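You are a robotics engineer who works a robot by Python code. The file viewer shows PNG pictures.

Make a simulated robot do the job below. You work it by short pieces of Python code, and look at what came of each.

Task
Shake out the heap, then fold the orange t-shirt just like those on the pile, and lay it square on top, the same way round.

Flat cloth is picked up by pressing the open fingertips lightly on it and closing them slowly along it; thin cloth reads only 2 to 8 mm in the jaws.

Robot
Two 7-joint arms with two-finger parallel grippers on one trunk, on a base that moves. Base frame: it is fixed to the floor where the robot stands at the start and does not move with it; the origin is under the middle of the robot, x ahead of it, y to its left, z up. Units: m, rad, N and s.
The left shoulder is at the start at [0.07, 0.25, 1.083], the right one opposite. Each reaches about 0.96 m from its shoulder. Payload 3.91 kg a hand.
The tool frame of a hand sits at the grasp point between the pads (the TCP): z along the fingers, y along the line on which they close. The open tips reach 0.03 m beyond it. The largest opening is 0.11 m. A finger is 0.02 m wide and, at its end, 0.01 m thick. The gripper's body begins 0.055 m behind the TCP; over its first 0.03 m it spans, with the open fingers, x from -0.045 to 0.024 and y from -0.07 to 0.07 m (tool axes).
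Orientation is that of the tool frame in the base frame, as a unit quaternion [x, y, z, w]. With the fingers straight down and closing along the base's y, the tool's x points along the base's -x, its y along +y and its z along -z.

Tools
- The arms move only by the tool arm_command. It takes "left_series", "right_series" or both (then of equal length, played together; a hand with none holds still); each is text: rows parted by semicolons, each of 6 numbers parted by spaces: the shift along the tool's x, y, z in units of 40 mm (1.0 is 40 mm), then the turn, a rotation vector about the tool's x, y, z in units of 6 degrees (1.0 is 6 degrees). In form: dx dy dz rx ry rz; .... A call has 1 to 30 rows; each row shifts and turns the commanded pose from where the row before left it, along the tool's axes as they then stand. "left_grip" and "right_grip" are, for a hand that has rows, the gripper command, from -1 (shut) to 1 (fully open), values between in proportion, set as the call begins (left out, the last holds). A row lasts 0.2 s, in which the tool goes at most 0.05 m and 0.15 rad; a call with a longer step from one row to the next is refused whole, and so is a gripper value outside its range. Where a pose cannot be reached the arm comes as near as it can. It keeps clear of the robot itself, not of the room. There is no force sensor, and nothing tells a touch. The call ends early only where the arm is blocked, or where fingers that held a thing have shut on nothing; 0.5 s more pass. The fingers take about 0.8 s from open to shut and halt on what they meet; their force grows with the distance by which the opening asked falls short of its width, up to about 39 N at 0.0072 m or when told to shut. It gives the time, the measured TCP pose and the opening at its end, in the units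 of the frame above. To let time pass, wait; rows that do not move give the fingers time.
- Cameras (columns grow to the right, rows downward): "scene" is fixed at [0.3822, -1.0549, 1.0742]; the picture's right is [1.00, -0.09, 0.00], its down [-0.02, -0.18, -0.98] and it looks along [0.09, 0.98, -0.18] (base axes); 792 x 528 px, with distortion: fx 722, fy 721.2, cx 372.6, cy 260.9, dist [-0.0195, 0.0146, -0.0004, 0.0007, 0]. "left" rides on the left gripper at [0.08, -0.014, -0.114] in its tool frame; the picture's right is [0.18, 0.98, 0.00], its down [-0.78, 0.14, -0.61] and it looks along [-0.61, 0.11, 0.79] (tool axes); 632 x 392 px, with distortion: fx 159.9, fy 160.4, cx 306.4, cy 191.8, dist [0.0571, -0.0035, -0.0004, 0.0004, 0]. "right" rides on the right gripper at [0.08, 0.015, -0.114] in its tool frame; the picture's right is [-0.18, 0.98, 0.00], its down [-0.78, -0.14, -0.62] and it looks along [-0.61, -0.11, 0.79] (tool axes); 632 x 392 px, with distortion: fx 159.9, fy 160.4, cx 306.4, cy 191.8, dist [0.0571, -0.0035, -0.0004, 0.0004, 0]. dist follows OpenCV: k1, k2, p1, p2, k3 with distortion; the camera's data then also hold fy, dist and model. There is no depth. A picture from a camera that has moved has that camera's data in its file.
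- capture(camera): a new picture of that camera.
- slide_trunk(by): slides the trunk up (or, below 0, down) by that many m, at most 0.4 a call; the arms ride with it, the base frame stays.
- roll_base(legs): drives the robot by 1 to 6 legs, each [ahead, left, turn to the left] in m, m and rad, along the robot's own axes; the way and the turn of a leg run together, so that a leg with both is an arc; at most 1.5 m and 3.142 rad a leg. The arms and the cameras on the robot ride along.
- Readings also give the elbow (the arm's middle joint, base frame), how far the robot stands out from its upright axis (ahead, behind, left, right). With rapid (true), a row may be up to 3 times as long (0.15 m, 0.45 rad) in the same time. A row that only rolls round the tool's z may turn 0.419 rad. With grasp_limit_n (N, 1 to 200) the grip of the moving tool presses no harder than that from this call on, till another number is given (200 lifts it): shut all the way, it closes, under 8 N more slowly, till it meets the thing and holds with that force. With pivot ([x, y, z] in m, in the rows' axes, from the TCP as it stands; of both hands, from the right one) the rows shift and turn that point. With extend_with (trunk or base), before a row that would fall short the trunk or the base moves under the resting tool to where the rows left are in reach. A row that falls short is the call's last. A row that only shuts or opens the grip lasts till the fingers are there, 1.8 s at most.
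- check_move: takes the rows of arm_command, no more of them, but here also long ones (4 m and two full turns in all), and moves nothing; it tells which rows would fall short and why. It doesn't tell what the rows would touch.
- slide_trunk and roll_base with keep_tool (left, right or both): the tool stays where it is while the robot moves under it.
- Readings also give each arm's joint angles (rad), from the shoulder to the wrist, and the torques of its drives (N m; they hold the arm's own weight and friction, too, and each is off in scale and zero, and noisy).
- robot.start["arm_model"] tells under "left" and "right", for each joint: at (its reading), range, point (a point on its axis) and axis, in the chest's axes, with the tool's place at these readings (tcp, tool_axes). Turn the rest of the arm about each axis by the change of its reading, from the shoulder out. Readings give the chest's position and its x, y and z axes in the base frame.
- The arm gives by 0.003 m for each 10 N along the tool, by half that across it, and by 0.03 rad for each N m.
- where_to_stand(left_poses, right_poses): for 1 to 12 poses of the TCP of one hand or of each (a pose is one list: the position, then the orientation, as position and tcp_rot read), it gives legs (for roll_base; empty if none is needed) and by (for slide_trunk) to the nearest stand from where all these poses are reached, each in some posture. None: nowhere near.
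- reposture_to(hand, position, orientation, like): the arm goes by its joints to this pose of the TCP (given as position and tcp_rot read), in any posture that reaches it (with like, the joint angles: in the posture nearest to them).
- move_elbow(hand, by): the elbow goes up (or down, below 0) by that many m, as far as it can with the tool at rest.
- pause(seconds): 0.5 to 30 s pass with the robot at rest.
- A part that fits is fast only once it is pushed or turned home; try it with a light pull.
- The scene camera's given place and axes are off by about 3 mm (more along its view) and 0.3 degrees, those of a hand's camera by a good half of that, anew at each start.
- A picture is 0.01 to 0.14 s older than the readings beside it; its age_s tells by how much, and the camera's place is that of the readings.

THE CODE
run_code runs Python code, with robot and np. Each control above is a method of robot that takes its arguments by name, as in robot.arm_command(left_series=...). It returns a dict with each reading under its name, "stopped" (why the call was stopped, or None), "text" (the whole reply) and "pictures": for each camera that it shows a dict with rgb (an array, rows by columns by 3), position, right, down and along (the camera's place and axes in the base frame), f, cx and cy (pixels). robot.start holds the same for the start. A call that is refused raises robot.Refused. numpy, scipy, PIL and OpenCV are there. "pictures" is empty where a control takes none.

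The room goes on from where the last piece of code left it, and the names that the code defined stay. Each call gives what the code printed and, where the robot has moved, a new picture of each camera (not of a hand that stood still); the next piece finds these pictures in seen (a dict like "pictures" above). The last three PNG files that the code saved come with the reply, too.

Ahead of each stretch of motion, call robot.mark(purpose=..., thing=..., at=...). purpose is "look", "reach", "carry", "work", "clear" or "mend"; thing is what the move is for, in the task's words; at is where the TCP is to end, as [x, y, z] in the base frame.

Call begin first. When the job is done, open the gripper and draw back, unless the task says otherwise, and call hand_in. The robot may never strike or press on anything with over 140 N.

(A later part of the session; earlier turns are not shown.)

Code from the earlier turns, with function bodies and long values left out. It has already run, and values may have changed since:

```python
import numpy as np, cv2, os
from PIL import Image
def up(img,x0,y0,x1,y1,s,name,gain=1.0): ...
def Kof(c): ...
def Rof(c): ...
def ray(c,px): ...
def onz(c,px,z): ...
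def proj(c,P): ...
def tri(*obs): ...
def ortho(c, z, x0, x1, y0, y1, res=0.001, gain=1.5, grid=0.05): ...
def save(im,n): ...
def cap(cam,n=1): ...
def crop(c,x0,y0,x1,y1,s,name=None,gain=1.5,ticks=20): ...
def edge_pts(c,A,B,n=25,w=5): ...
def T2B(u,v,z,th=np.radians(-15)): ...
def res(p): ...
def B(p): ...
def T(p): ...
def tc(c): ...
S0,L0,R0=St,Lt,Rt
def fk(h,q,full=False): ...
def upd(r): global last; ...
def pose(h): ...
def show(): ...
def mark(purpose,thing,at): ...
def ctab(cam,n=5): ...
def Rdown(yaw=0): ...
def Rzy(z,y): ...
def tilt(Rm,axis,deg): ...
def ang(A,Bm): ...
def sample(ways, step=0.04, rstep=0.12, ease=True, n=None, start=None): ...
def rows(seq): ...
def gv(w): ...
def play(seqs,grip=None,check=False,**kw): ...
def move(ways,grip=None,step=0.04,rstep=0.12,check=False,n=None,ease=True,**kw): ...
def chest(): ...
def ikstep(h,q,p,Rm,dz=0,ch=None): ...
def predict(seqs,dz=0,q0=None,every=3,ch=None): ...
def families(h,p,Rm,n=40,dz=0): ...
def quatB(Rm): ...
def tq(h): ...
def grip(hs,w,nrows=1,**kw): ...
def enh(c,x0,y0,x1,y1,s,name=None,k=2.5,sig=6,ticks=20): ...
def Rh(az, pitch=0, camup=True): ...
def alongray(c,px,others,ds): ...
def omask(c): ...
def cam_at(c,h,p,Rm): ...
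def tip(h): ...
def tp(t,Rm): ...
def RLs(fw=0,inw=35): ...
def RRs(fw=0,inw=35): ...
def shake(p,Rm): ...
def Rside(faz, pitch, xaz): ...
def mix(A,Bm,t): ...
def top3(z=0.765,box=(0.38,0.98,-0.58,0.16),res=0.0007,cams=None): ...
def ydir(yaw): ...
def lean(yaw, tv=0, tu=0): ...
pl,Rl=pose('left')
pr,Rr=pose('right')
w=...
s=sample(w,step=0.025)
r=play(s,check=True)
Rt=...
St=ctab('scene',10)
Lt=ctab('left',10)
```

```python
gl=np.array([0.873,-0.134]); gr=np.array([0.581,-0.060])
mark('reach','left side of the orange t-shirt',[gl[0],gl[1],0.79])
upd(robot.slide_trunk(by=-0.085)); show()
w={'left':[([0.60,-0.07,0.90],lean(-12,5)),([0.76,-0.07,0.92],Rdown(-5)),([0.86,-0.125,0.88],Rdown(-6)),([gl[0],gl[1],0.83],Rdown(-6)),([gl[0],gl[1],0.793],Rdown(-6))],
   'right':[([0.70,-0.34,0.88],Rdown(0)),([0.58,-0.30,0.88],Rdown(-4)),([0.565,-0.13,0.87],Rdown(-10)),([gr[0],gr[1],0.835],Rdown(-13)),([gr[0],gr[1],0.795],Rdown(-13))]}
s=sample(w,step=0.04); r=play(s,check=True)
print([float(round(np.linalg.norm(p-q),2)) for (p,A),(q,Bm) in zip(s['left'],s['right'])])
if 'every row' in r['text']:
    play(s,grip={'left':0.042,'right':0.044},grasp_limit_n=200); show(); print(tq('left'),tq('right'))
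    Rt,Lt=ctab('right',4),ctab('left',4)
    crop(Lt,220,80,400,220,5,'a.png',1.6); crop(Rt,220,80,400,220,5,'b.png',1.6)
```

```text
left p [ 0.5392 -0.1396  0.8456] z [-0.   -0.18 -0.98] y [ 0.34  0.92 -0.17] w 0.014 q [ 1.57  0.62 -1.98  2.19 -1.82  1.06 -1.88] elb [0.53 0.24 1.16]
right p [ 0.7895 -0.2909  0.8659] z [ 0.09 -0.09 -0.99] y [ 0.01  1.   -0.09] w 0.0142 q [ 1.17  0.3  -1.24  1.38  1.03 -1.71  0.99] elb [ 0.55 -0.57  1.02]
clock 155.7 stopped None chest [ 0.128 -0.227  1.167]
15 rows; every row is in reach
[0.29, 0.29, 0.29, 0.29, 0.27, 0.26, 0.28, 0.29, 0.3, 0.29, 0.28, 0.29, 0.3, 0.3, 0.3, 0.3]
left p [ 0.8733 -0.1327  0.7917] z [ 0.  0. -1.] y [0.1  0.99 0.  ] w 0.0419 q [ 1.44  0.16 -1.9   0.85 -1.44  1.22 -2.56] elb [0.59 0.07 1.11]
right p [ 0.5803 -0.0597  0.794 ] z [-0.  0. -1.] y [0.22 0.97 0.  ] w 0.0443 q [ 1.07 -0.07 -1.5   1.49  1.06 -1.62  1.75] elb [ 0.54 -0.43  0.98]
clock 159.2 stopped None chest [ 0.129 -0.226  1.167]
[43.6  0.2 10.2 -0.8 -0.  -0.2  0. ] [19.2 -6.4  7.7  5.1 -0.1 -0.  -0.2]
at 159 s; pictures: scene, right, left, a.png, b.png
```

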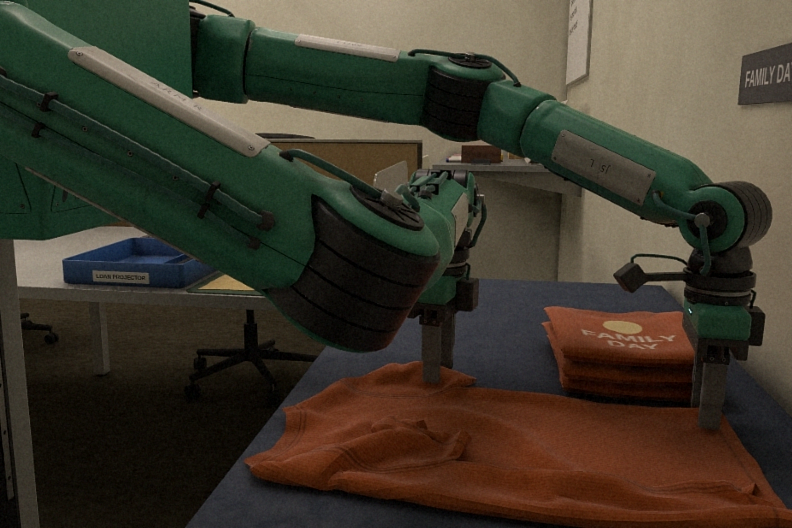

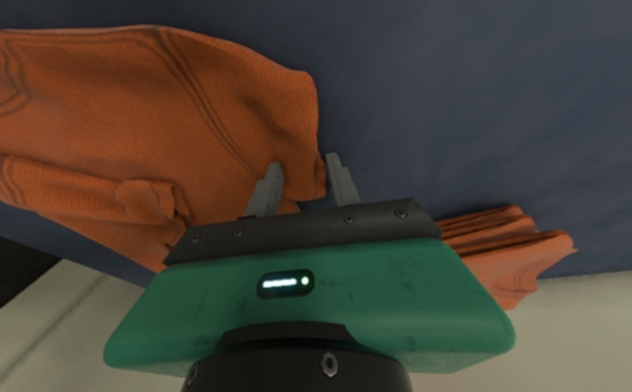

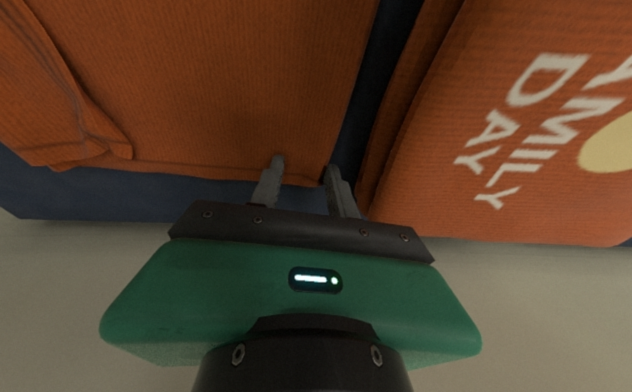

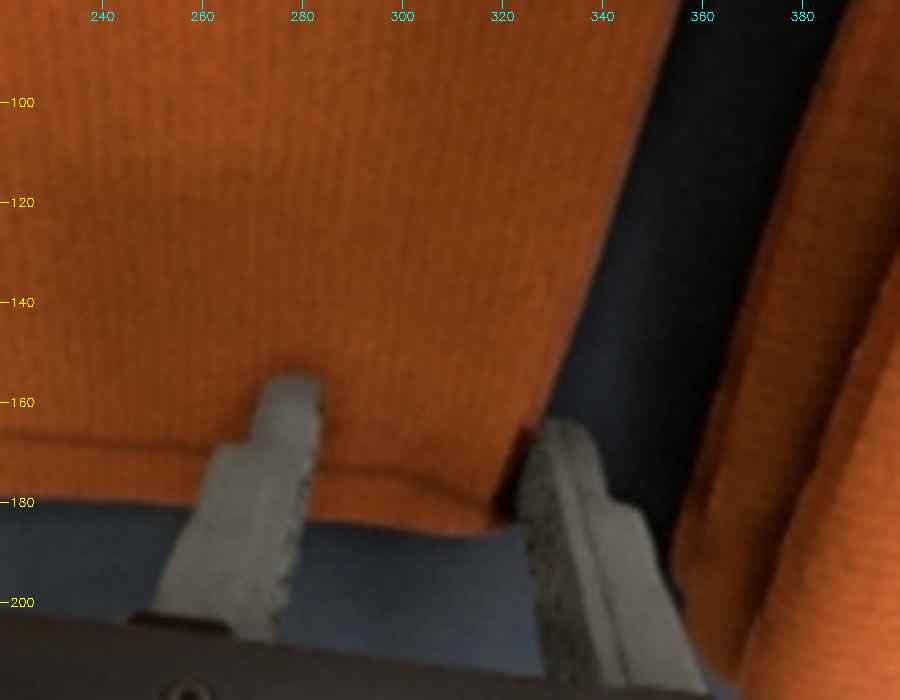

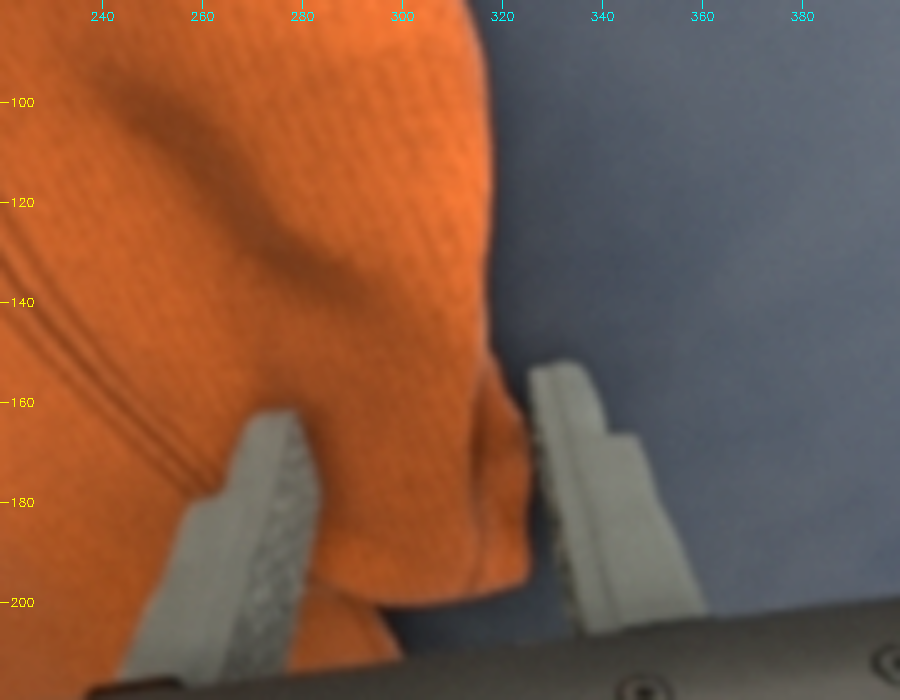

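```python
def press(tg,z0=0.7835,want=0.0018,zmin=0.777):
    z={h:z0 for h in tg}; todo=list(tg); cmd={}
    for h in tg: cmd[h]=CMD.get(h,pose(h)) if False else pose(h)
    while todo:
        seq={h:[cmd[h],(np.array([tg[h][0][0],tg[h][0][1],(cmd[h][0][2]+z[h])/2]),tg[h][1]),(np.array([tg[h][0][0],tg[h][0][1],z[h]]),tg[h][1])] for h in todo}
        play(seq); nxt=[]
        for h in todo:
            cmd[h]=seq[h][-1]; dev=pose(h)[0][2]-z[h]; print(h,'aim',round(z[h],4),'dev',round(dev,4),tq(h))
            if dev<want and z[h]>zmin: z[h]-=0.0025; nxt.append(h)
        todo=nxt
CMD={}
press({'left':(gl+[0,0.006],Rdown(-6)),'right':(gr+[0.001,0.003],Rdown(-13))})
grip(['left','right'],0,grasp_limit_n=7); show()
Rt,Lt=ctab('right',4),ctab('left',4)
crop(Lt,220,80,400,220,5,'a.png',1.6); crop(Rt,220,80,400,220,5,'b.png',1.6)
```

```text
left aim 0.7835 dev 0.0016 [40.5 -0.1  9.6 -1.7 -0.2 -0.1  0. ]
right aim 0.7835 dev 0.0002 [19.1 -6.4  8.9  4.8 -0.  -0.2 -0.4]
left aim 0.781 dev 0.0038 [36.8 -1.   8.1 -2.1 -0.3 -0.3  0. ]
right aim 0.781 dev 0.0022 [19.3 -4.9  7.9  3.9 -0.  -0.  -0.2]
grip [('left', 0.0038), ('right', 0.0047)] None 164.2
left p [ 0.8739 -0.1283  0.7849] z [ 0.  0. -1.] y [0.11 0.99 0.  ] w 0.0038 q [ 1.43  0.17 -1.9   0.84 -1.44  1.21 -2.58] elb [0.58 0.07 1.1 ]
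right p [ 0.5827 -0.0573  0.783 ] z [ 0.   -0.01 -1.  ] y [ 0.22  0.97 -0.01] w 0.0047 q [ 1.06 -0.08 -1.51  1.46  1.04 -1.61  1.74] elb [ 0.54 -0.43  0.97]
clock 164.2 stopped None chest [ 0.128 -0.227  1.167]
at 164 s; pictures: scene, right, left, a.png, b.png
```

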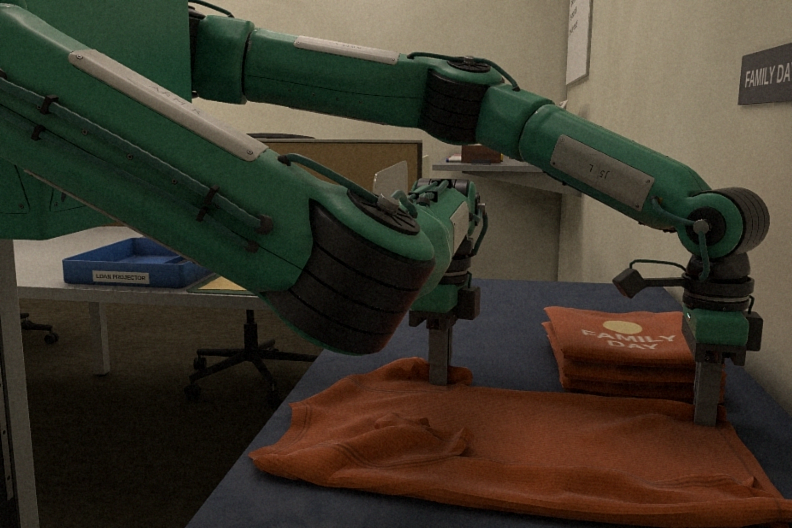

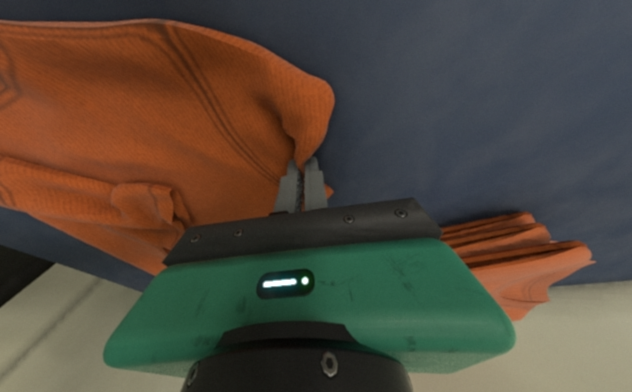

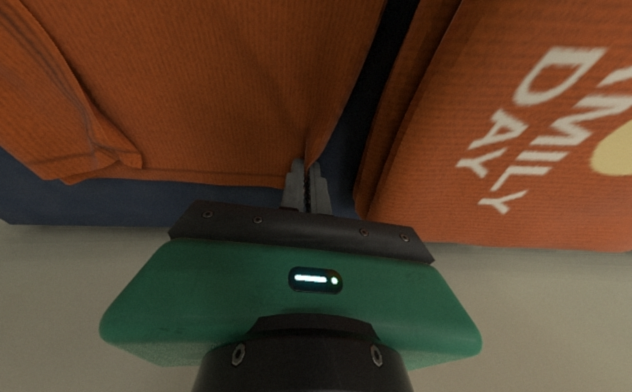

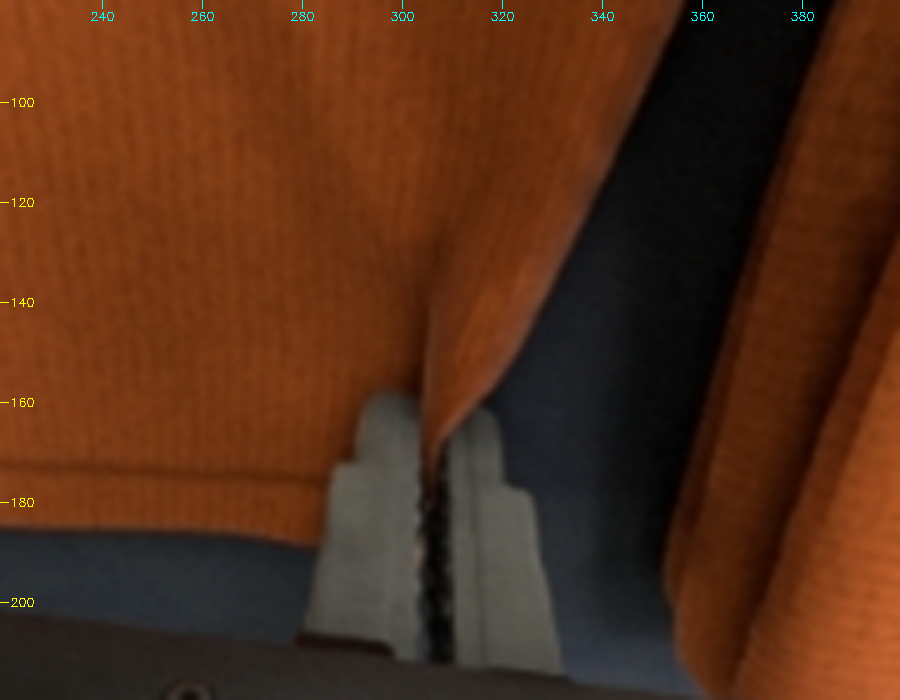

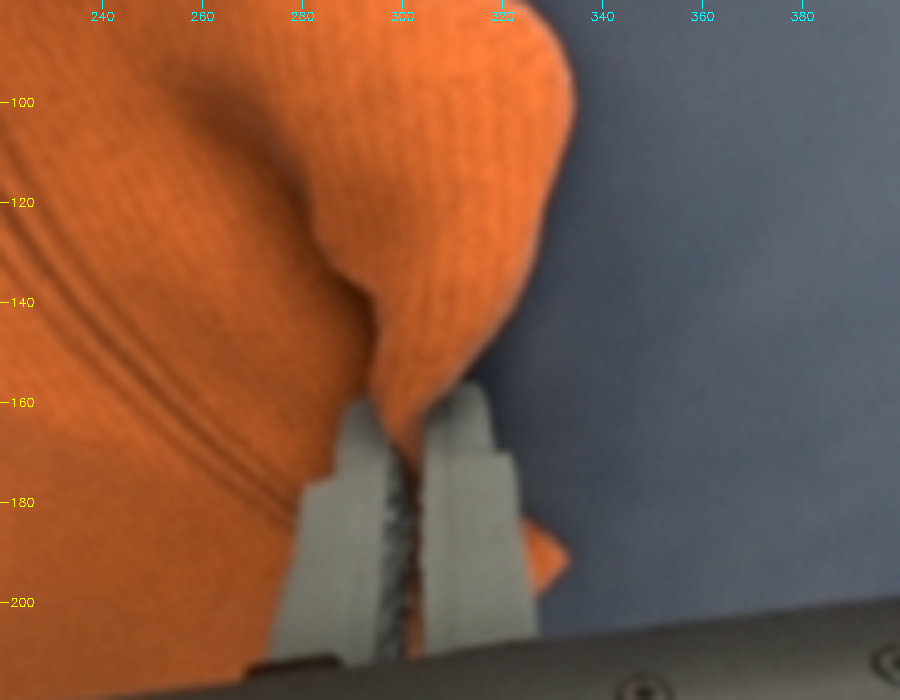

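```python
St,Rt,Lt=ctab('scene',6),ctab('right',5),ctab('left',5); top3(0.763,(0.38,0.95,-0.45,0.05),0.0006)
```

```text
at 164 s; pictures: a.png, b.png, c.png
```

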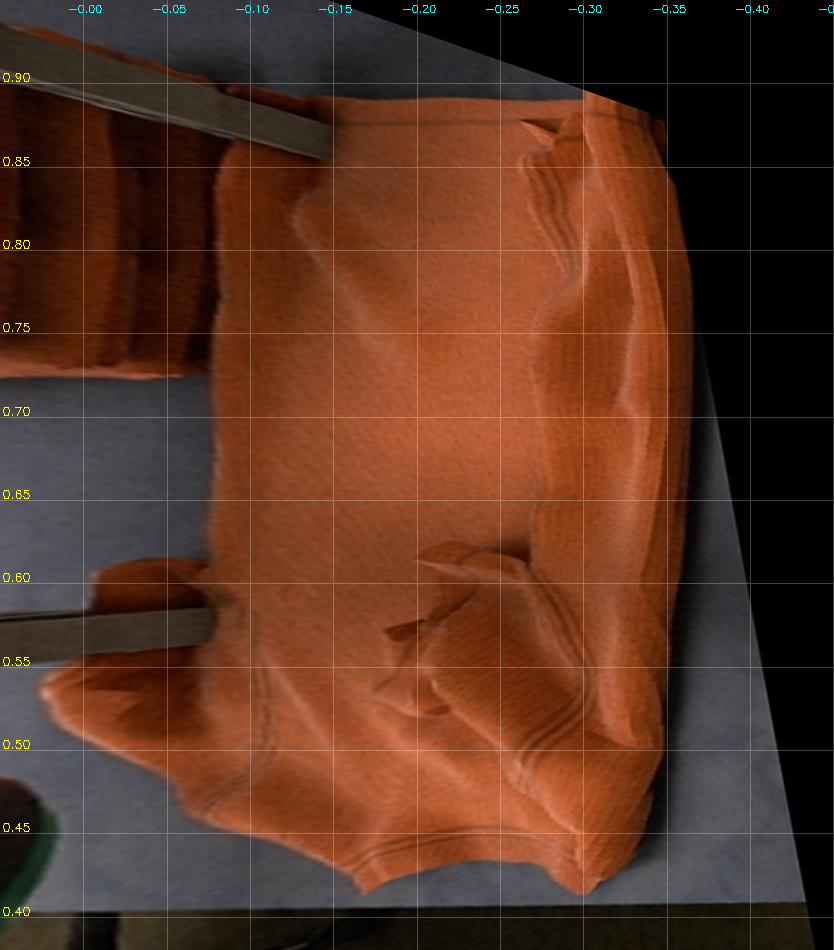

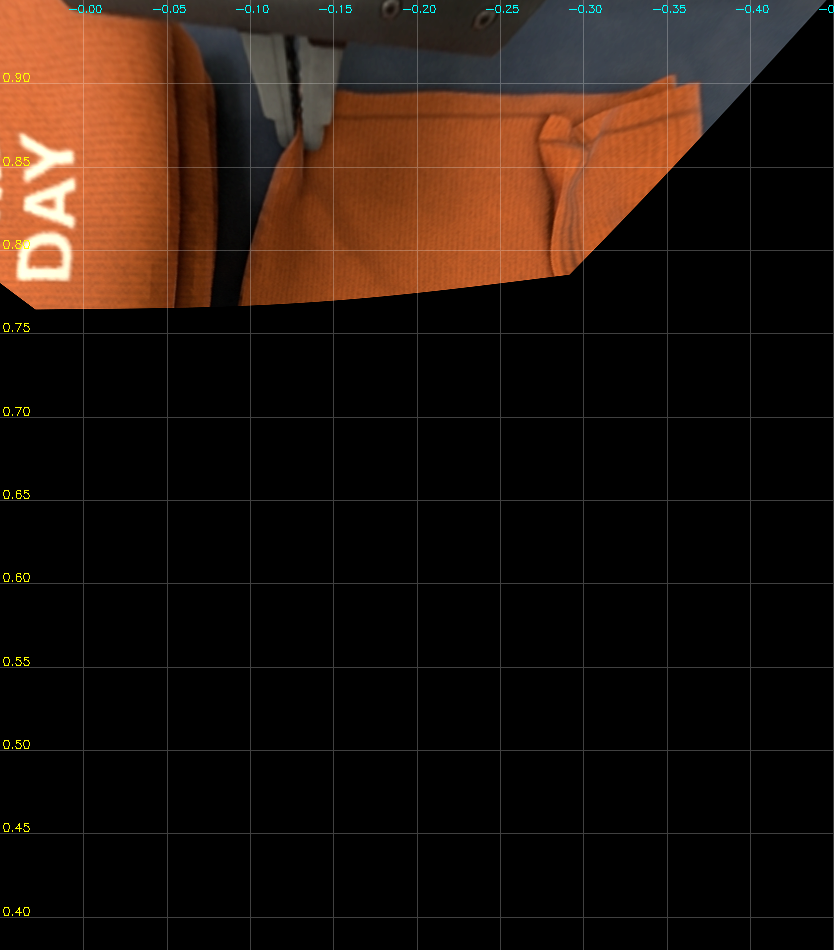

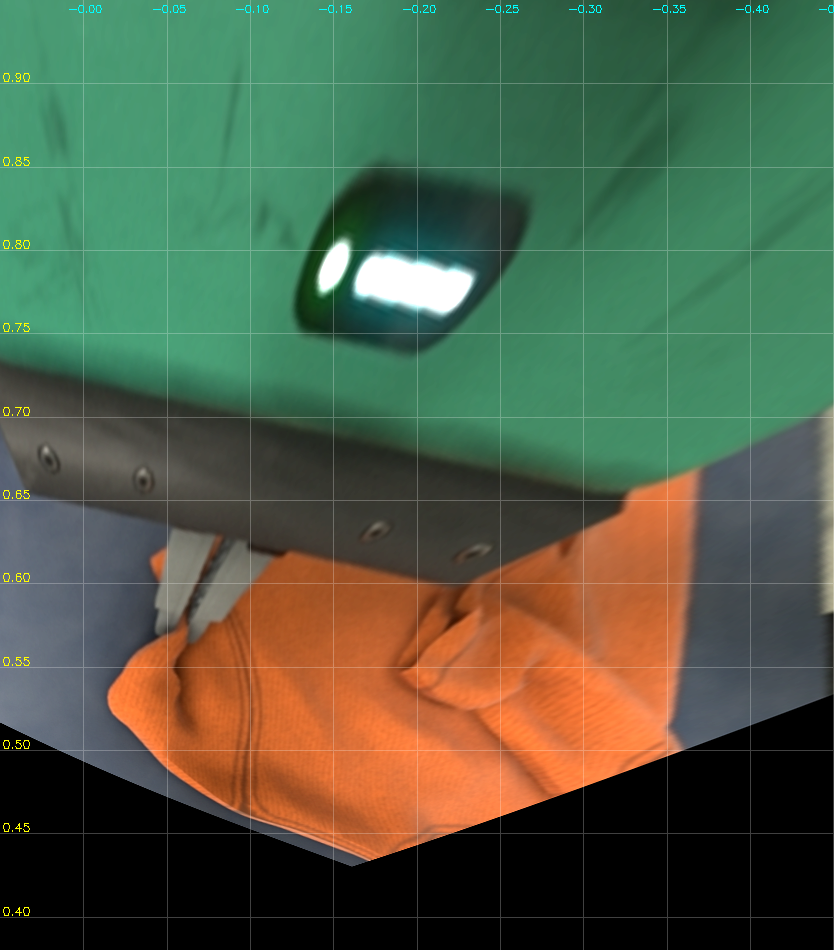

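```python
wr=[tp([0.583,-0.075,0.805],lean(-11,-2)),tp([0.581,-0.155,0.848],lean(0,-12)),tp([0.578,-0.222,0.822],lean(10,-24)),tp([0.576,-0.247,0.783],lean(16,-32))]
wl=[tp([0.874,-0.135,0.780],lean(-5,-2,2)),tp([0.873,-0.170,0.804],lean(-2,-9,7)),tp([0.872,-0.200,0.792],lean(0,-17,12)),tp([0.871,-0.213,0.771],lean(2,-22,15))]
s=sample({'left':wl,'right':wr},step=0.022); r=play(s,check=True)
if 'every row' in r['text']:
    mark('work','left side of the orange t-shirt',s['right'][-1][0]); play(s,grasp_limit_n=20); show()
    St,Rt,Lt=ctab('scene',6),ctab('right',5),ctab('left',5); top3(0.766,(0.38,0.95,-0.45,0.05),0.0006)
```

```text
14 rows; every row is in reach
left p [ 0.8638 -0.2233  0.7945] z [ 0.23  0.38 -0.9 ] y [-0.13  0.93  0.35] w 0.0034 q [ 1.47 -0.14 -2.11  0.79 -1.7   1.31 -2.02] elb [ 0.58 -0.05  1.12]
right p [ 0.5754 -0.2625  0.8052] z [ 0.    0.54 -0.84] y [-0.27  0.81  0.52] w 0.004 q [ 0.86  0.68 -1.31  2.03  1.17 -1.08  0.95] elb [ 0.44 -0.71  0.96]
clock 168.2 stopped None chest [ 0.128 -0.228  1.168]
at 168 s; pictures: scene, right, left, a.png, b.png, c.png
```

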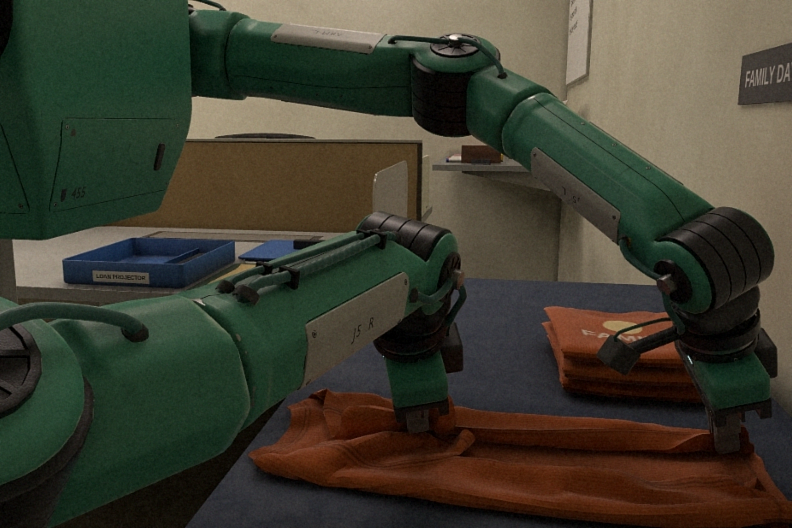

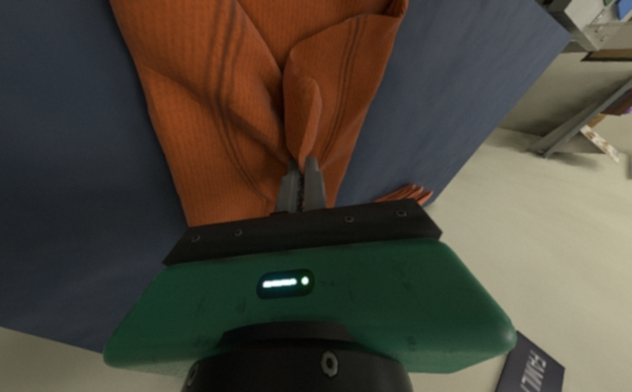

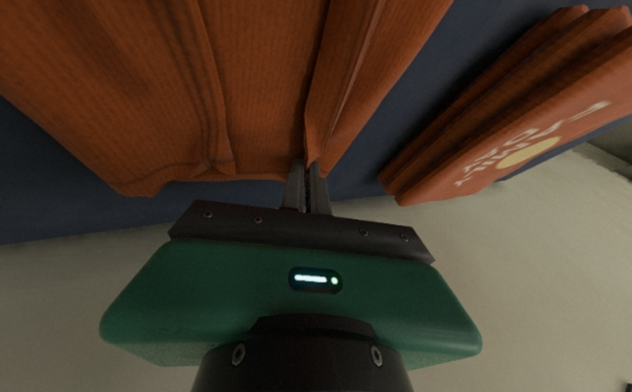

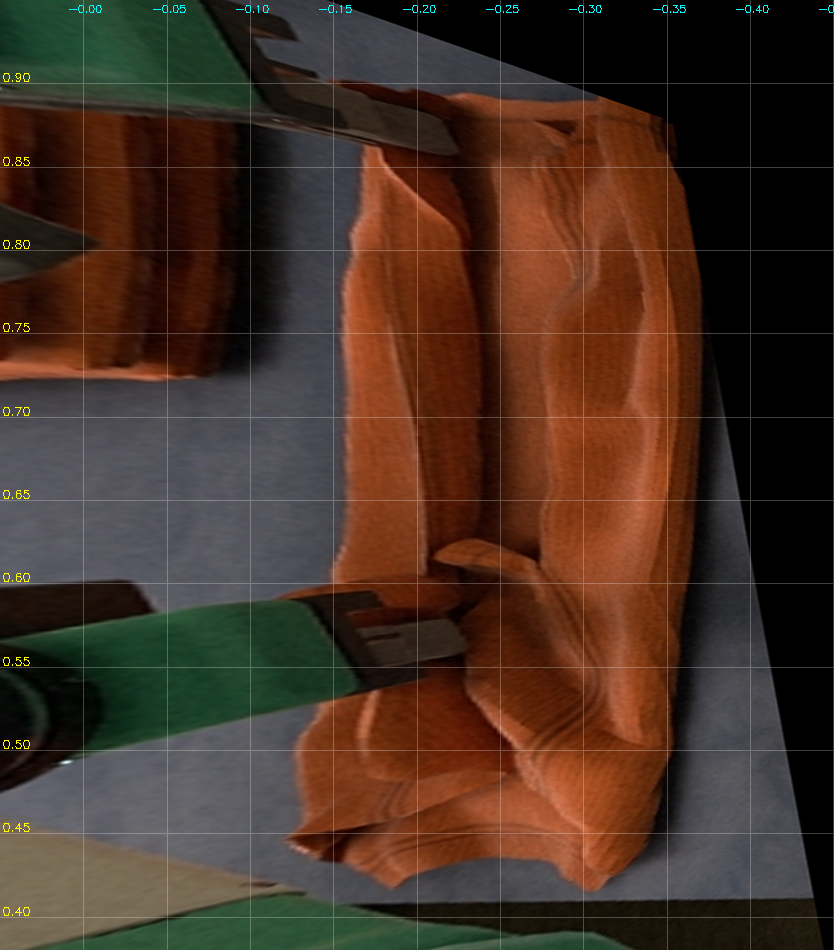

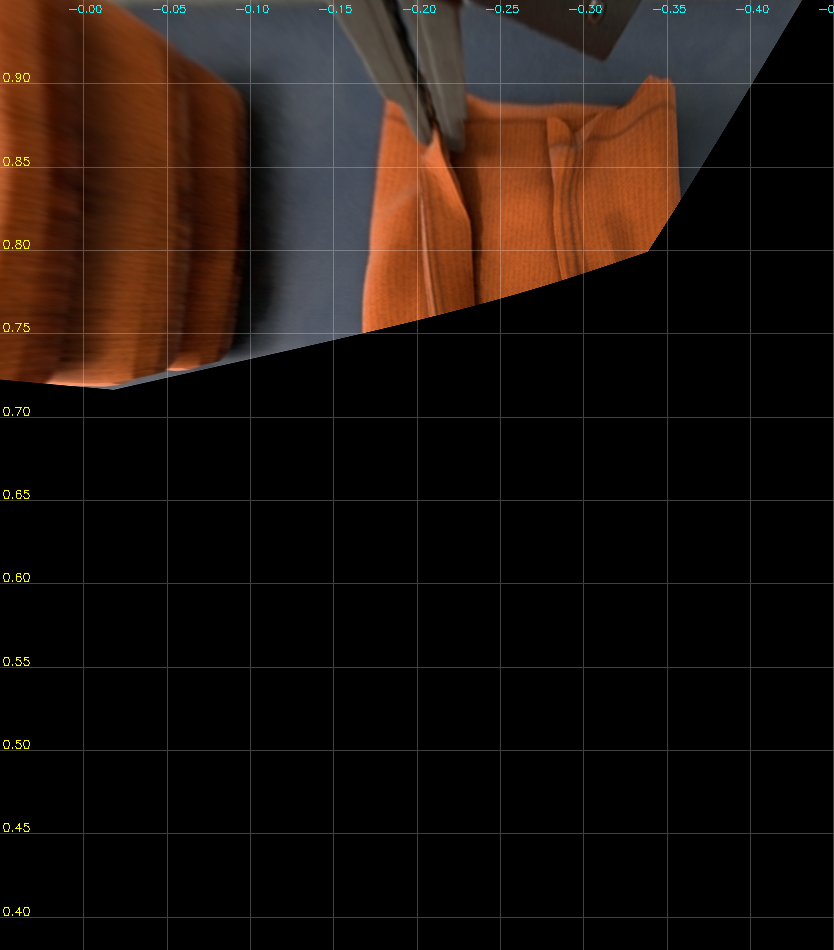

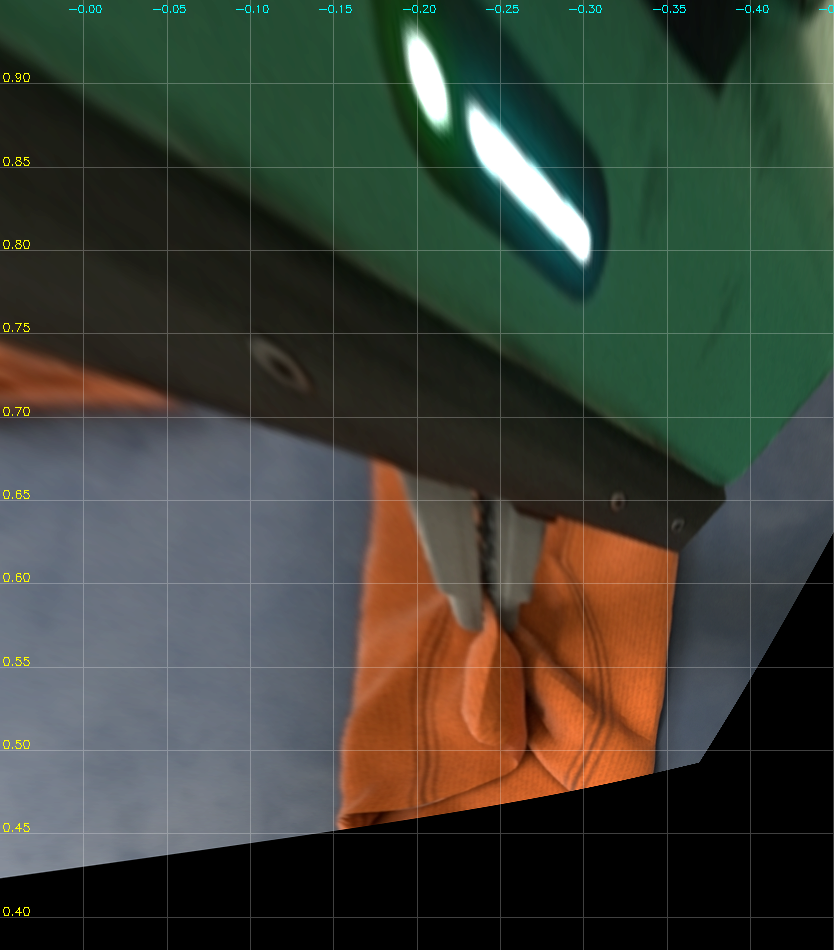

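```python
mark('clear','left side of the orange t-shirt',[0.55,-0.33,0.93])
grip(['left','right'],0.014)
pl,Rl=pose('left'); pr,Rr=pose('right')
w={'left':[(pl+[0,-0.028,0.003],Rl),(pl+[-0.008,-0.04,0.03],Rl),([0.77,-0.20,0.95],lean(0,-3,3))],
   'right':[(pr+[-0.006,-0.035,0.005],Rr),(pr+[-0.01,-0.055,0.035],Rr),([0.52,-0.335,0.94],lean(10,-8))]}
s=sample(w,step=0.025); r=play(s,check=True)
if 'every row' in r['text']:
    play(s); show()
    St,Rt,Lt=ctab('scene',6),ctab('right',5),ctab('left',5); top3(0.768,(0.38,0.95,-0.45,0.05),0.0006)
```

```text
grip [('left', 0.0144), ('right', 0.014)] None 173.3
11 rows; every row is in reach
left p [ 0.7686 -0.2004  0.95  ] z [ 0.06  0.05 -1.  ] y [-0.    1.    0.05] w 0.0144 q [ 1.73  0.26 -1.87  1.43 -1.45  1.36 -2.  ] elb [0.58 0.11 1.22]
right p [ 0.5197 -0.3355  0.9392] z [ 0.    0.14 -0.99] y [-0.18  0.97  0.13] w 0.014 q [ 1.19  0.71 -1.29  2.33  1.37 -1.65  1.38] elb [ 0.49 -0.72  1.05]
clock 176.1 stopped None chest [ 0.129 -0.228  1.167]
at 176 s; pictures: scene, right, left, a.png, b.png, c.png
```

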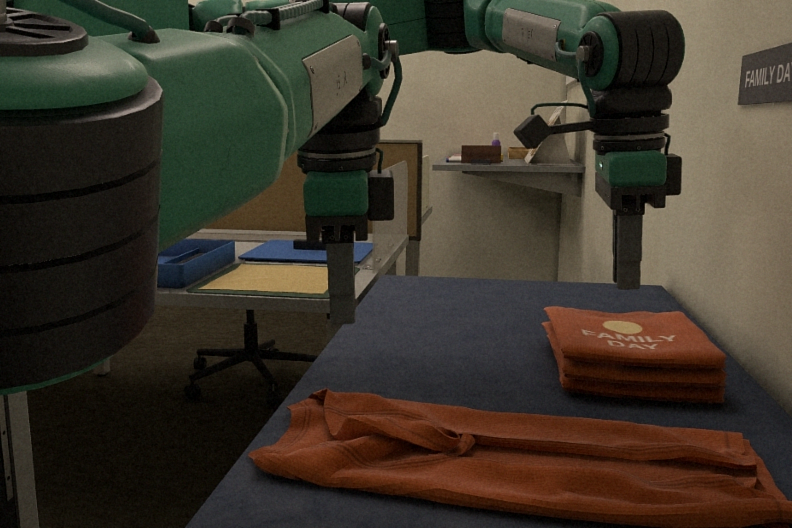

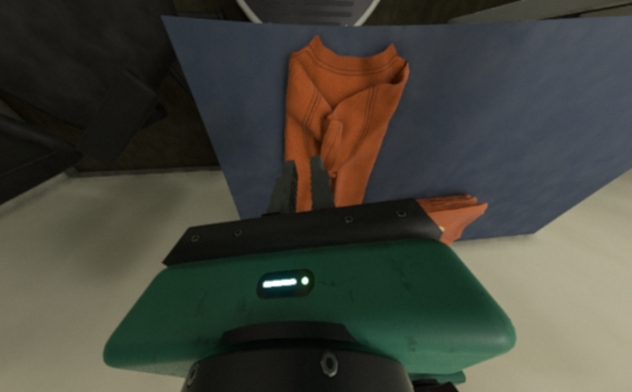

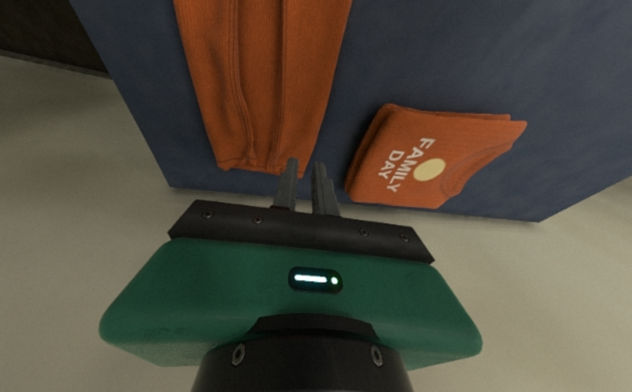

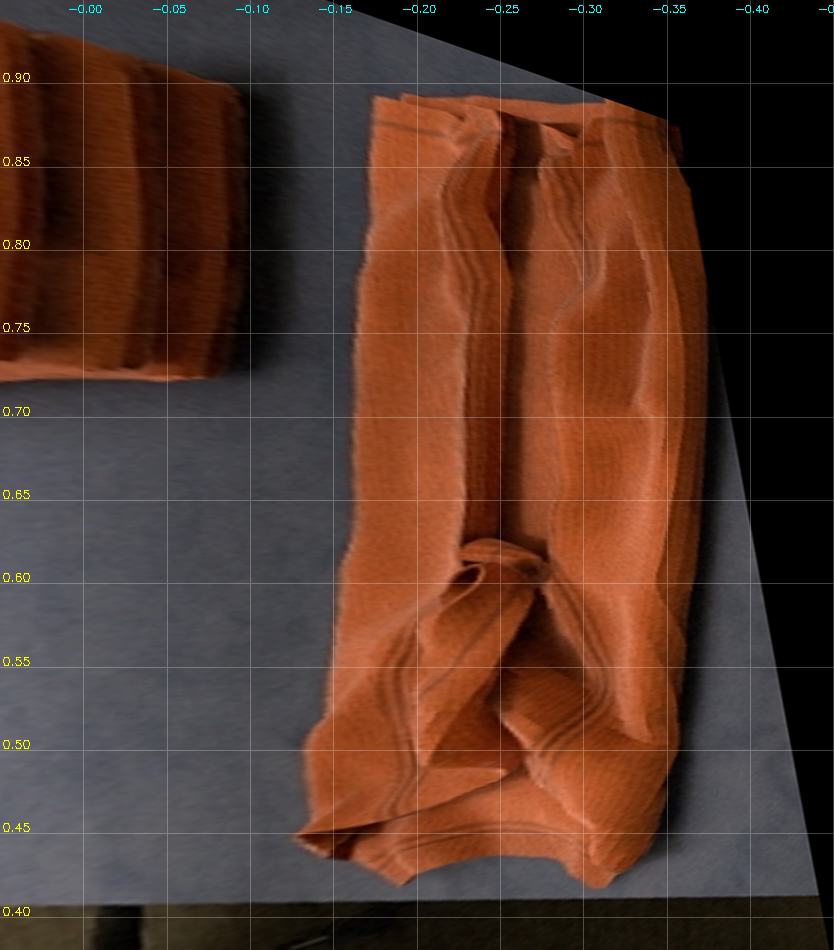

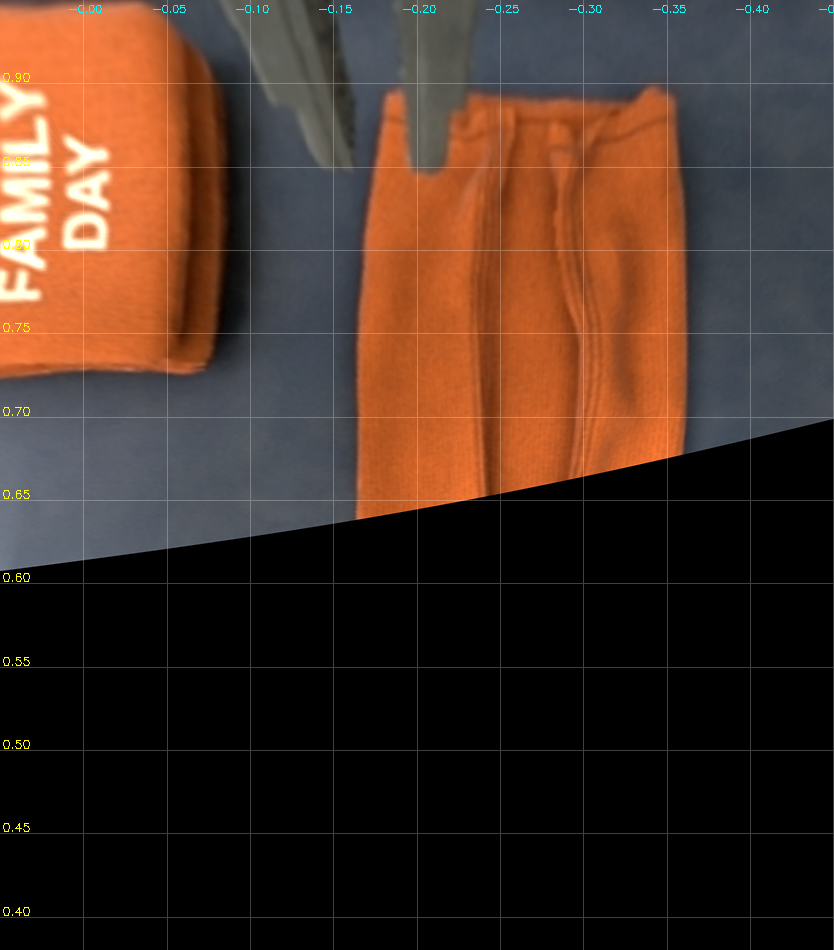

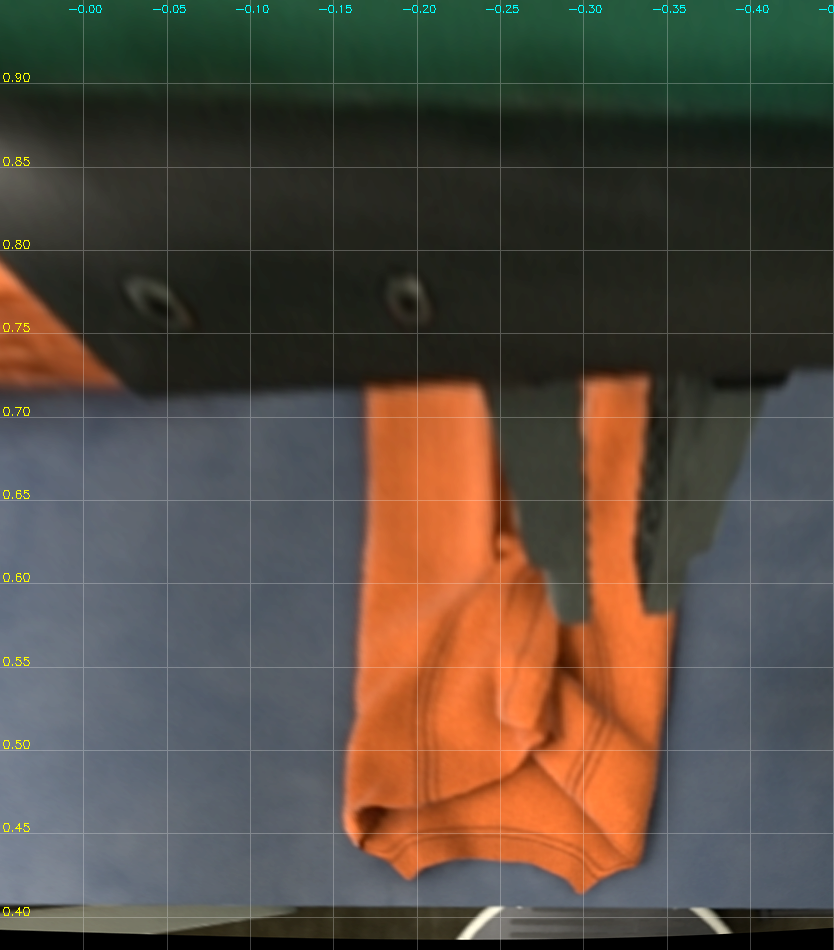

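```python
St=ctab('scene',12); Rt=ctab('right',10)
enh(St,240,370,500,510,5,'a.png',k=0.8,ticks=10); enh(Rt,275,25,420,200,6,'b.png',k=0.8,sig=4,ticks=10)
```

```text
at 176 s; pictures: a.png, b.png
```

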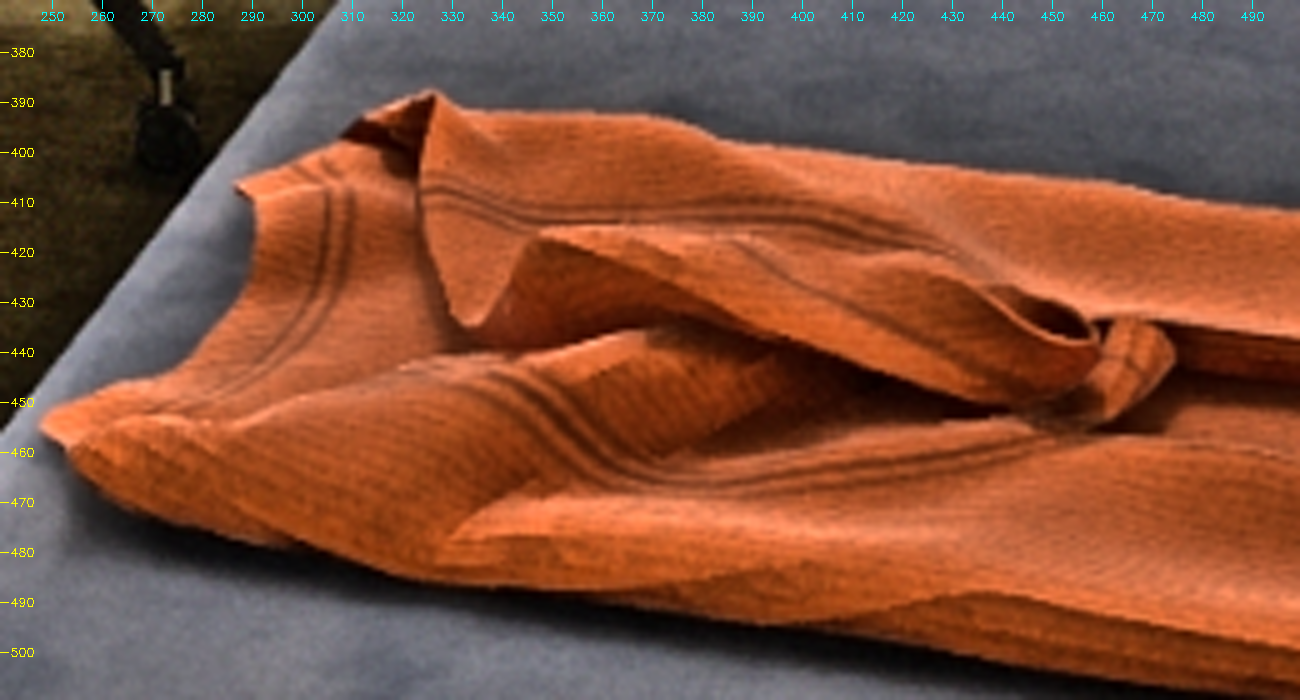

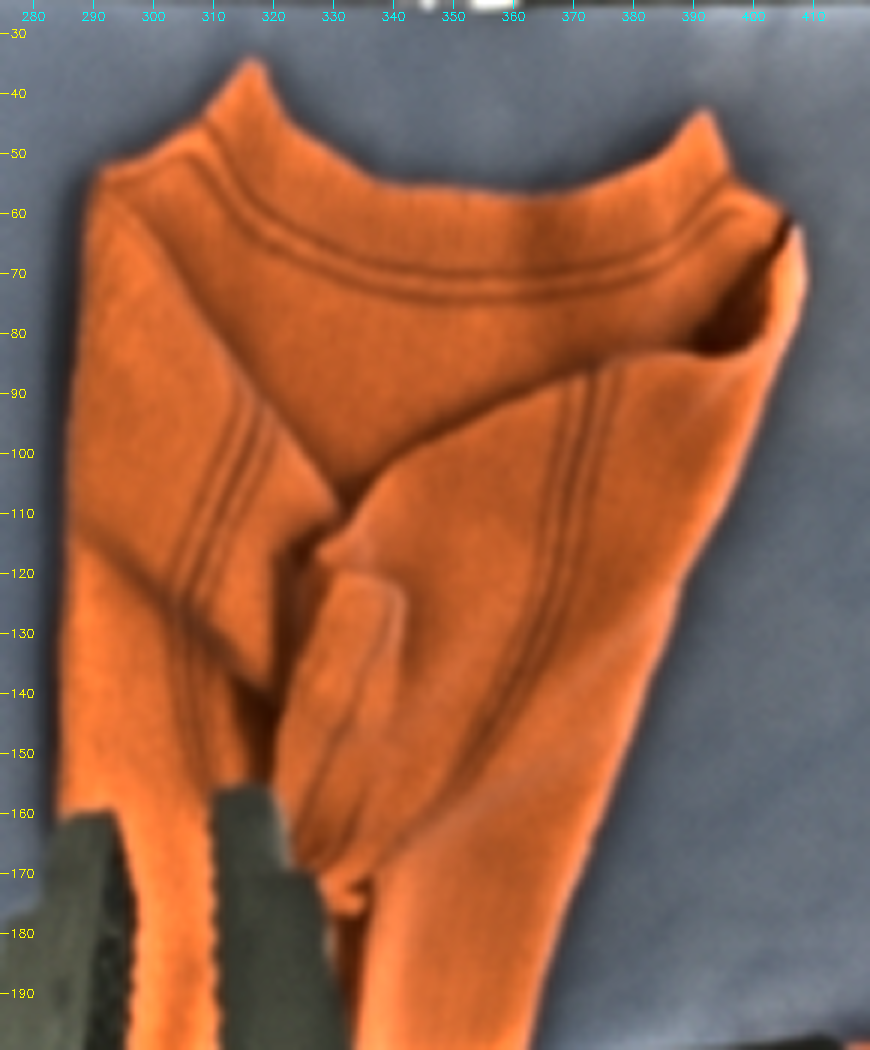

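```python
import glob
fs=sorted(glob.glob('pics/*'),key=os.path.getmtime); print(len(fs),fs[:6],fs[-4:])
Lt=ctab('left',10)
save(np.hstack([ortho(Lt,0.812,0.68,0.94,-0.12,0.19,0.0005,grid=0.02),ortho(L0,0.812,0.68,0.94,-0.12,0.19,0.0005,grid=0.02)]),'a.png')
print('sun',tri((St,(622.3,326.8)),(Lt,(429.5,170))))
```

```text
1560 ['pics/294_right.json', 'pics/645_scene.json', 'pics/459_right.png', 'pics/001_scene.png', 'pics/308_scene.json', 'pics/273_left.json'] ['pics/604_right.png', 'pics/084_left.png', 'pics/636_scene.png', 'pics/344_right.json']
sun (array([0.8073, 0.0401, 0.8154]), [0.0018, 0.0018])
at 176 s; pictures: a.png
```

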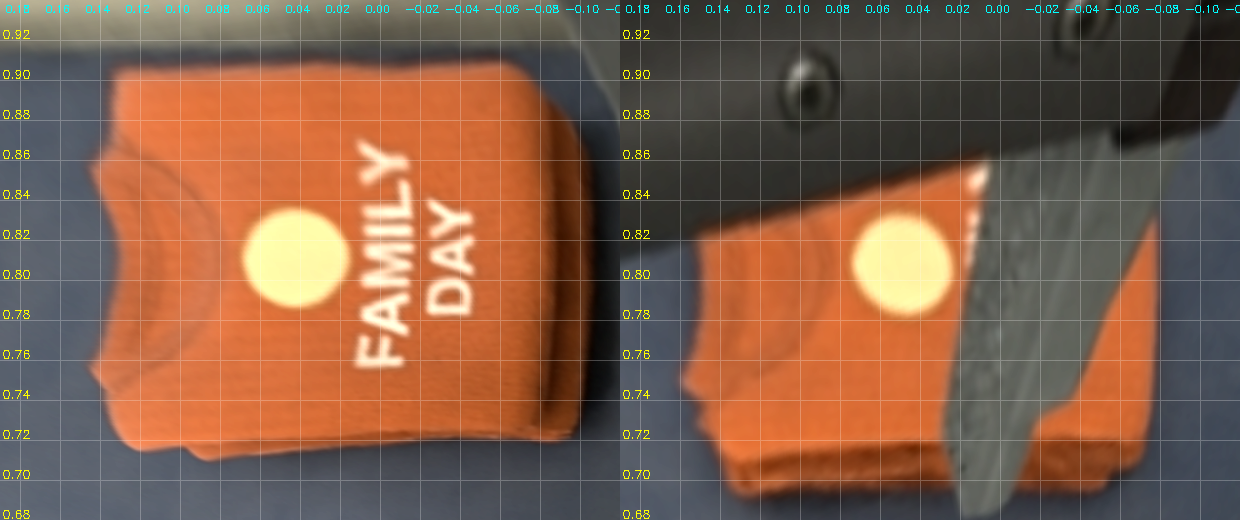

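```python
print('cuff free edge',tri((St,(389,417)),(Rt,(339,126))),tri((St,(347,417)),(Rt,(332,120))),tri((St,(347,417)),(Rt,(341,122))))
print('cuff fold',tri((St,(440,450)),(Rt,(324,168))),tri((St,(455,435)),(Rt,(333,170))))
# wall from the sign's corner, seen by scene and by the left camera at the start
import json
js=sorted(glob.glob('pics/*_left.json')); 
def load(n):
    d=json.load(open(n)); d={k:(np.array(v) if isinstance(v,list) else v) for k,v in d.items()}; d['rgb']=np.array(Image.open(n.replace('.json','.png')).convert('RGB')); return d
d=json.load(open(js[0])); print(d)
```

```text
cuff free edge (array([ 0.5314, -0.2537,  0.785 ]), [0.013, 0.013]) (array([ 0.5058, -0.2756,  0.7975]), [0.0003, 0.0003]) (array([ 0.5064, -0.2615,  0.7935]), [0.0038, 0.0038])
cuff fold (array([ 0.5984, -0.2772,  0.7739]), [0.0028, 0.0028]) (array([ 0.6073, -0.257 ,  0.7779]), [0.0019, 0.0019])
{'position': [0.4957, -0.0592, 1.1515], 'right': [-0.1696, 0.9855, 0.0007], 'down': [0.7781, 0.1335, 0.6138], 'along': [0.6048, 0.1047, -0.7895], 'f': 159.9, 'cx': 306.4, 'cy': 191.8, 'fy': 160.4, 'dist': [0.0571, -0.0035, -0.0004, 0.0004, 0], 'model': 'radial', 'age_s': 0.107}
at 176 s; pictures: none, as the robot has not moved
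```

```python
def findcam(h,p):
    best=None
    for n in glob.glob('pics/*_%s.json'%h):
        d=json.load(open(n)); e=np.linalg.norm(T(d['position'])-p)
        if best is None or e<best[0]: best=(e,n)
    return tc(load(best[1])),best
Lq=cam_at(Lt,'left',np.array([0.5857,0.0525,1.2771]),RLs(15)); Lq,b=findcam('left',Lq['position']); print(b)
print(tri((St,(742.5,55)),(Lq,(80,256))),tri((St,(738,104)),(Lq,(132,241))))
save(ortho(Lq,0.808,0.66,0.96,-0.12,0.19,0.0005,grid=0.02),'a.png')
w={'right':[([0.535,-0.255,0.87],Rdown(70)),([0.54,-0.247,0.83],Rdown(78)),([0.542,-0.252,0.803],Rdown(78)),([0.546,-0.28,0.800],Rdown(78)),([0.55,-0.312,0.798],Rdown(78)),([0.54,-0.32,0.84],Rdown(82)),([0.47,-0.26,0.86],Rdown(90))]}
s=sample(w,step=0.02); r=play(s,check=True)
```

```text
(np.float64(0.00037544400743859657), 'pics/351_left.json')
(array([0.9795, 0.234 , 1.1756]), [0.0016, 0.0016]) (array([0.9787, 0.2313, 1.1064]), [0.0017, 0.0017])
24 rows; every row is in reach
at 176 s; pictures: scene, a.png
```

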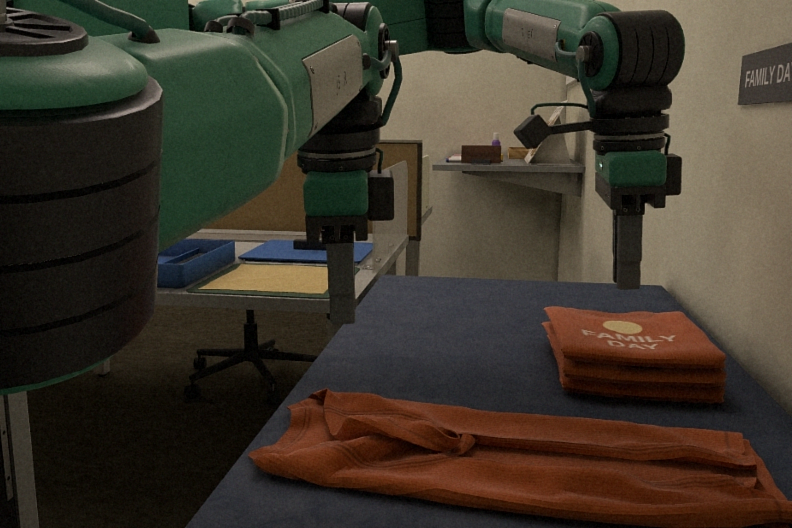

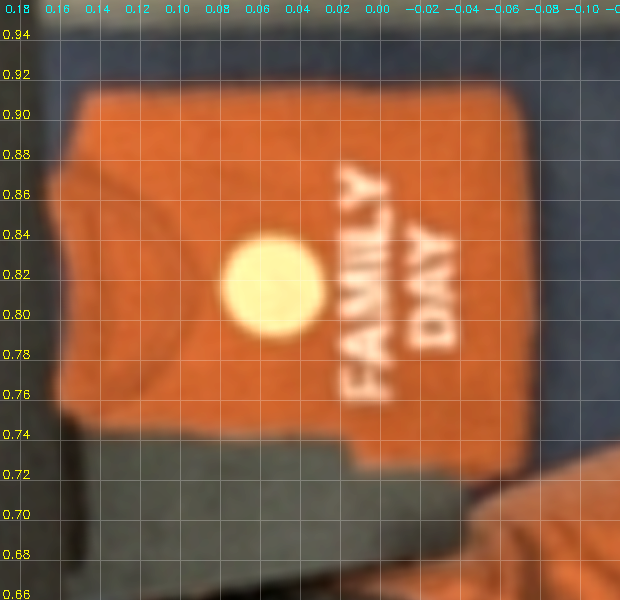

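```python
w={'right':[([0.535,-0.27,0.87],Rdown(70)),([0.54,-0.256,0.835],Rdown(78)),([0.542,-0.259,0.803],Rdown(78)),([0.545,-0.285,0.800],Rdown(78)),([0.549,-0.318,0.798],Rdown(78)),([0.54,-0.326,0.84],Rdown(82)),([0.48,-0.27,0.88],Rdown(90))]}
s=sample(w,step=0.022)
mark('work','sleeve of the orange t-shirt',[0.549,-0.318,0.798]); play(s,grip={'right':0.02},grasp_limit_n=200); show()
St,Rt=ctab('scene',8),ctab('right',6)
enh(St,240,370,500,510,5,'a.png',k=0.8,ticks=10); save(ortho(Rt,0.768,0.38,0.72,-0.42,-0.10,0.0004,gain=1.7,grid=0.02),'b.png')
```

```text
left p [ 0.7684 -0.2002  0.9497] z [ 0.05  0.05 -1.  ] y [-0.    1.    0.05] w 0.0144 q [ 1.73  0.26 -1.87  1.43 -1.45  1.36 -2.  ] elb [0.58 0.11 1.22]
right p [ 0.4803 -0.2696  0.8803] z [ 0.  0. -1.] y [-1. -0. -0.] w 0.02 q [ 1.25  0.46 -1.58  2.27  1.25 -1.64  0.24] elb [ 0.54 -0.63  1.05]
clock 181.0 stopped None chest [ 0.128 -0.228  1.167]
at 181 s; pictures: scene, right, a.png, b.png
```

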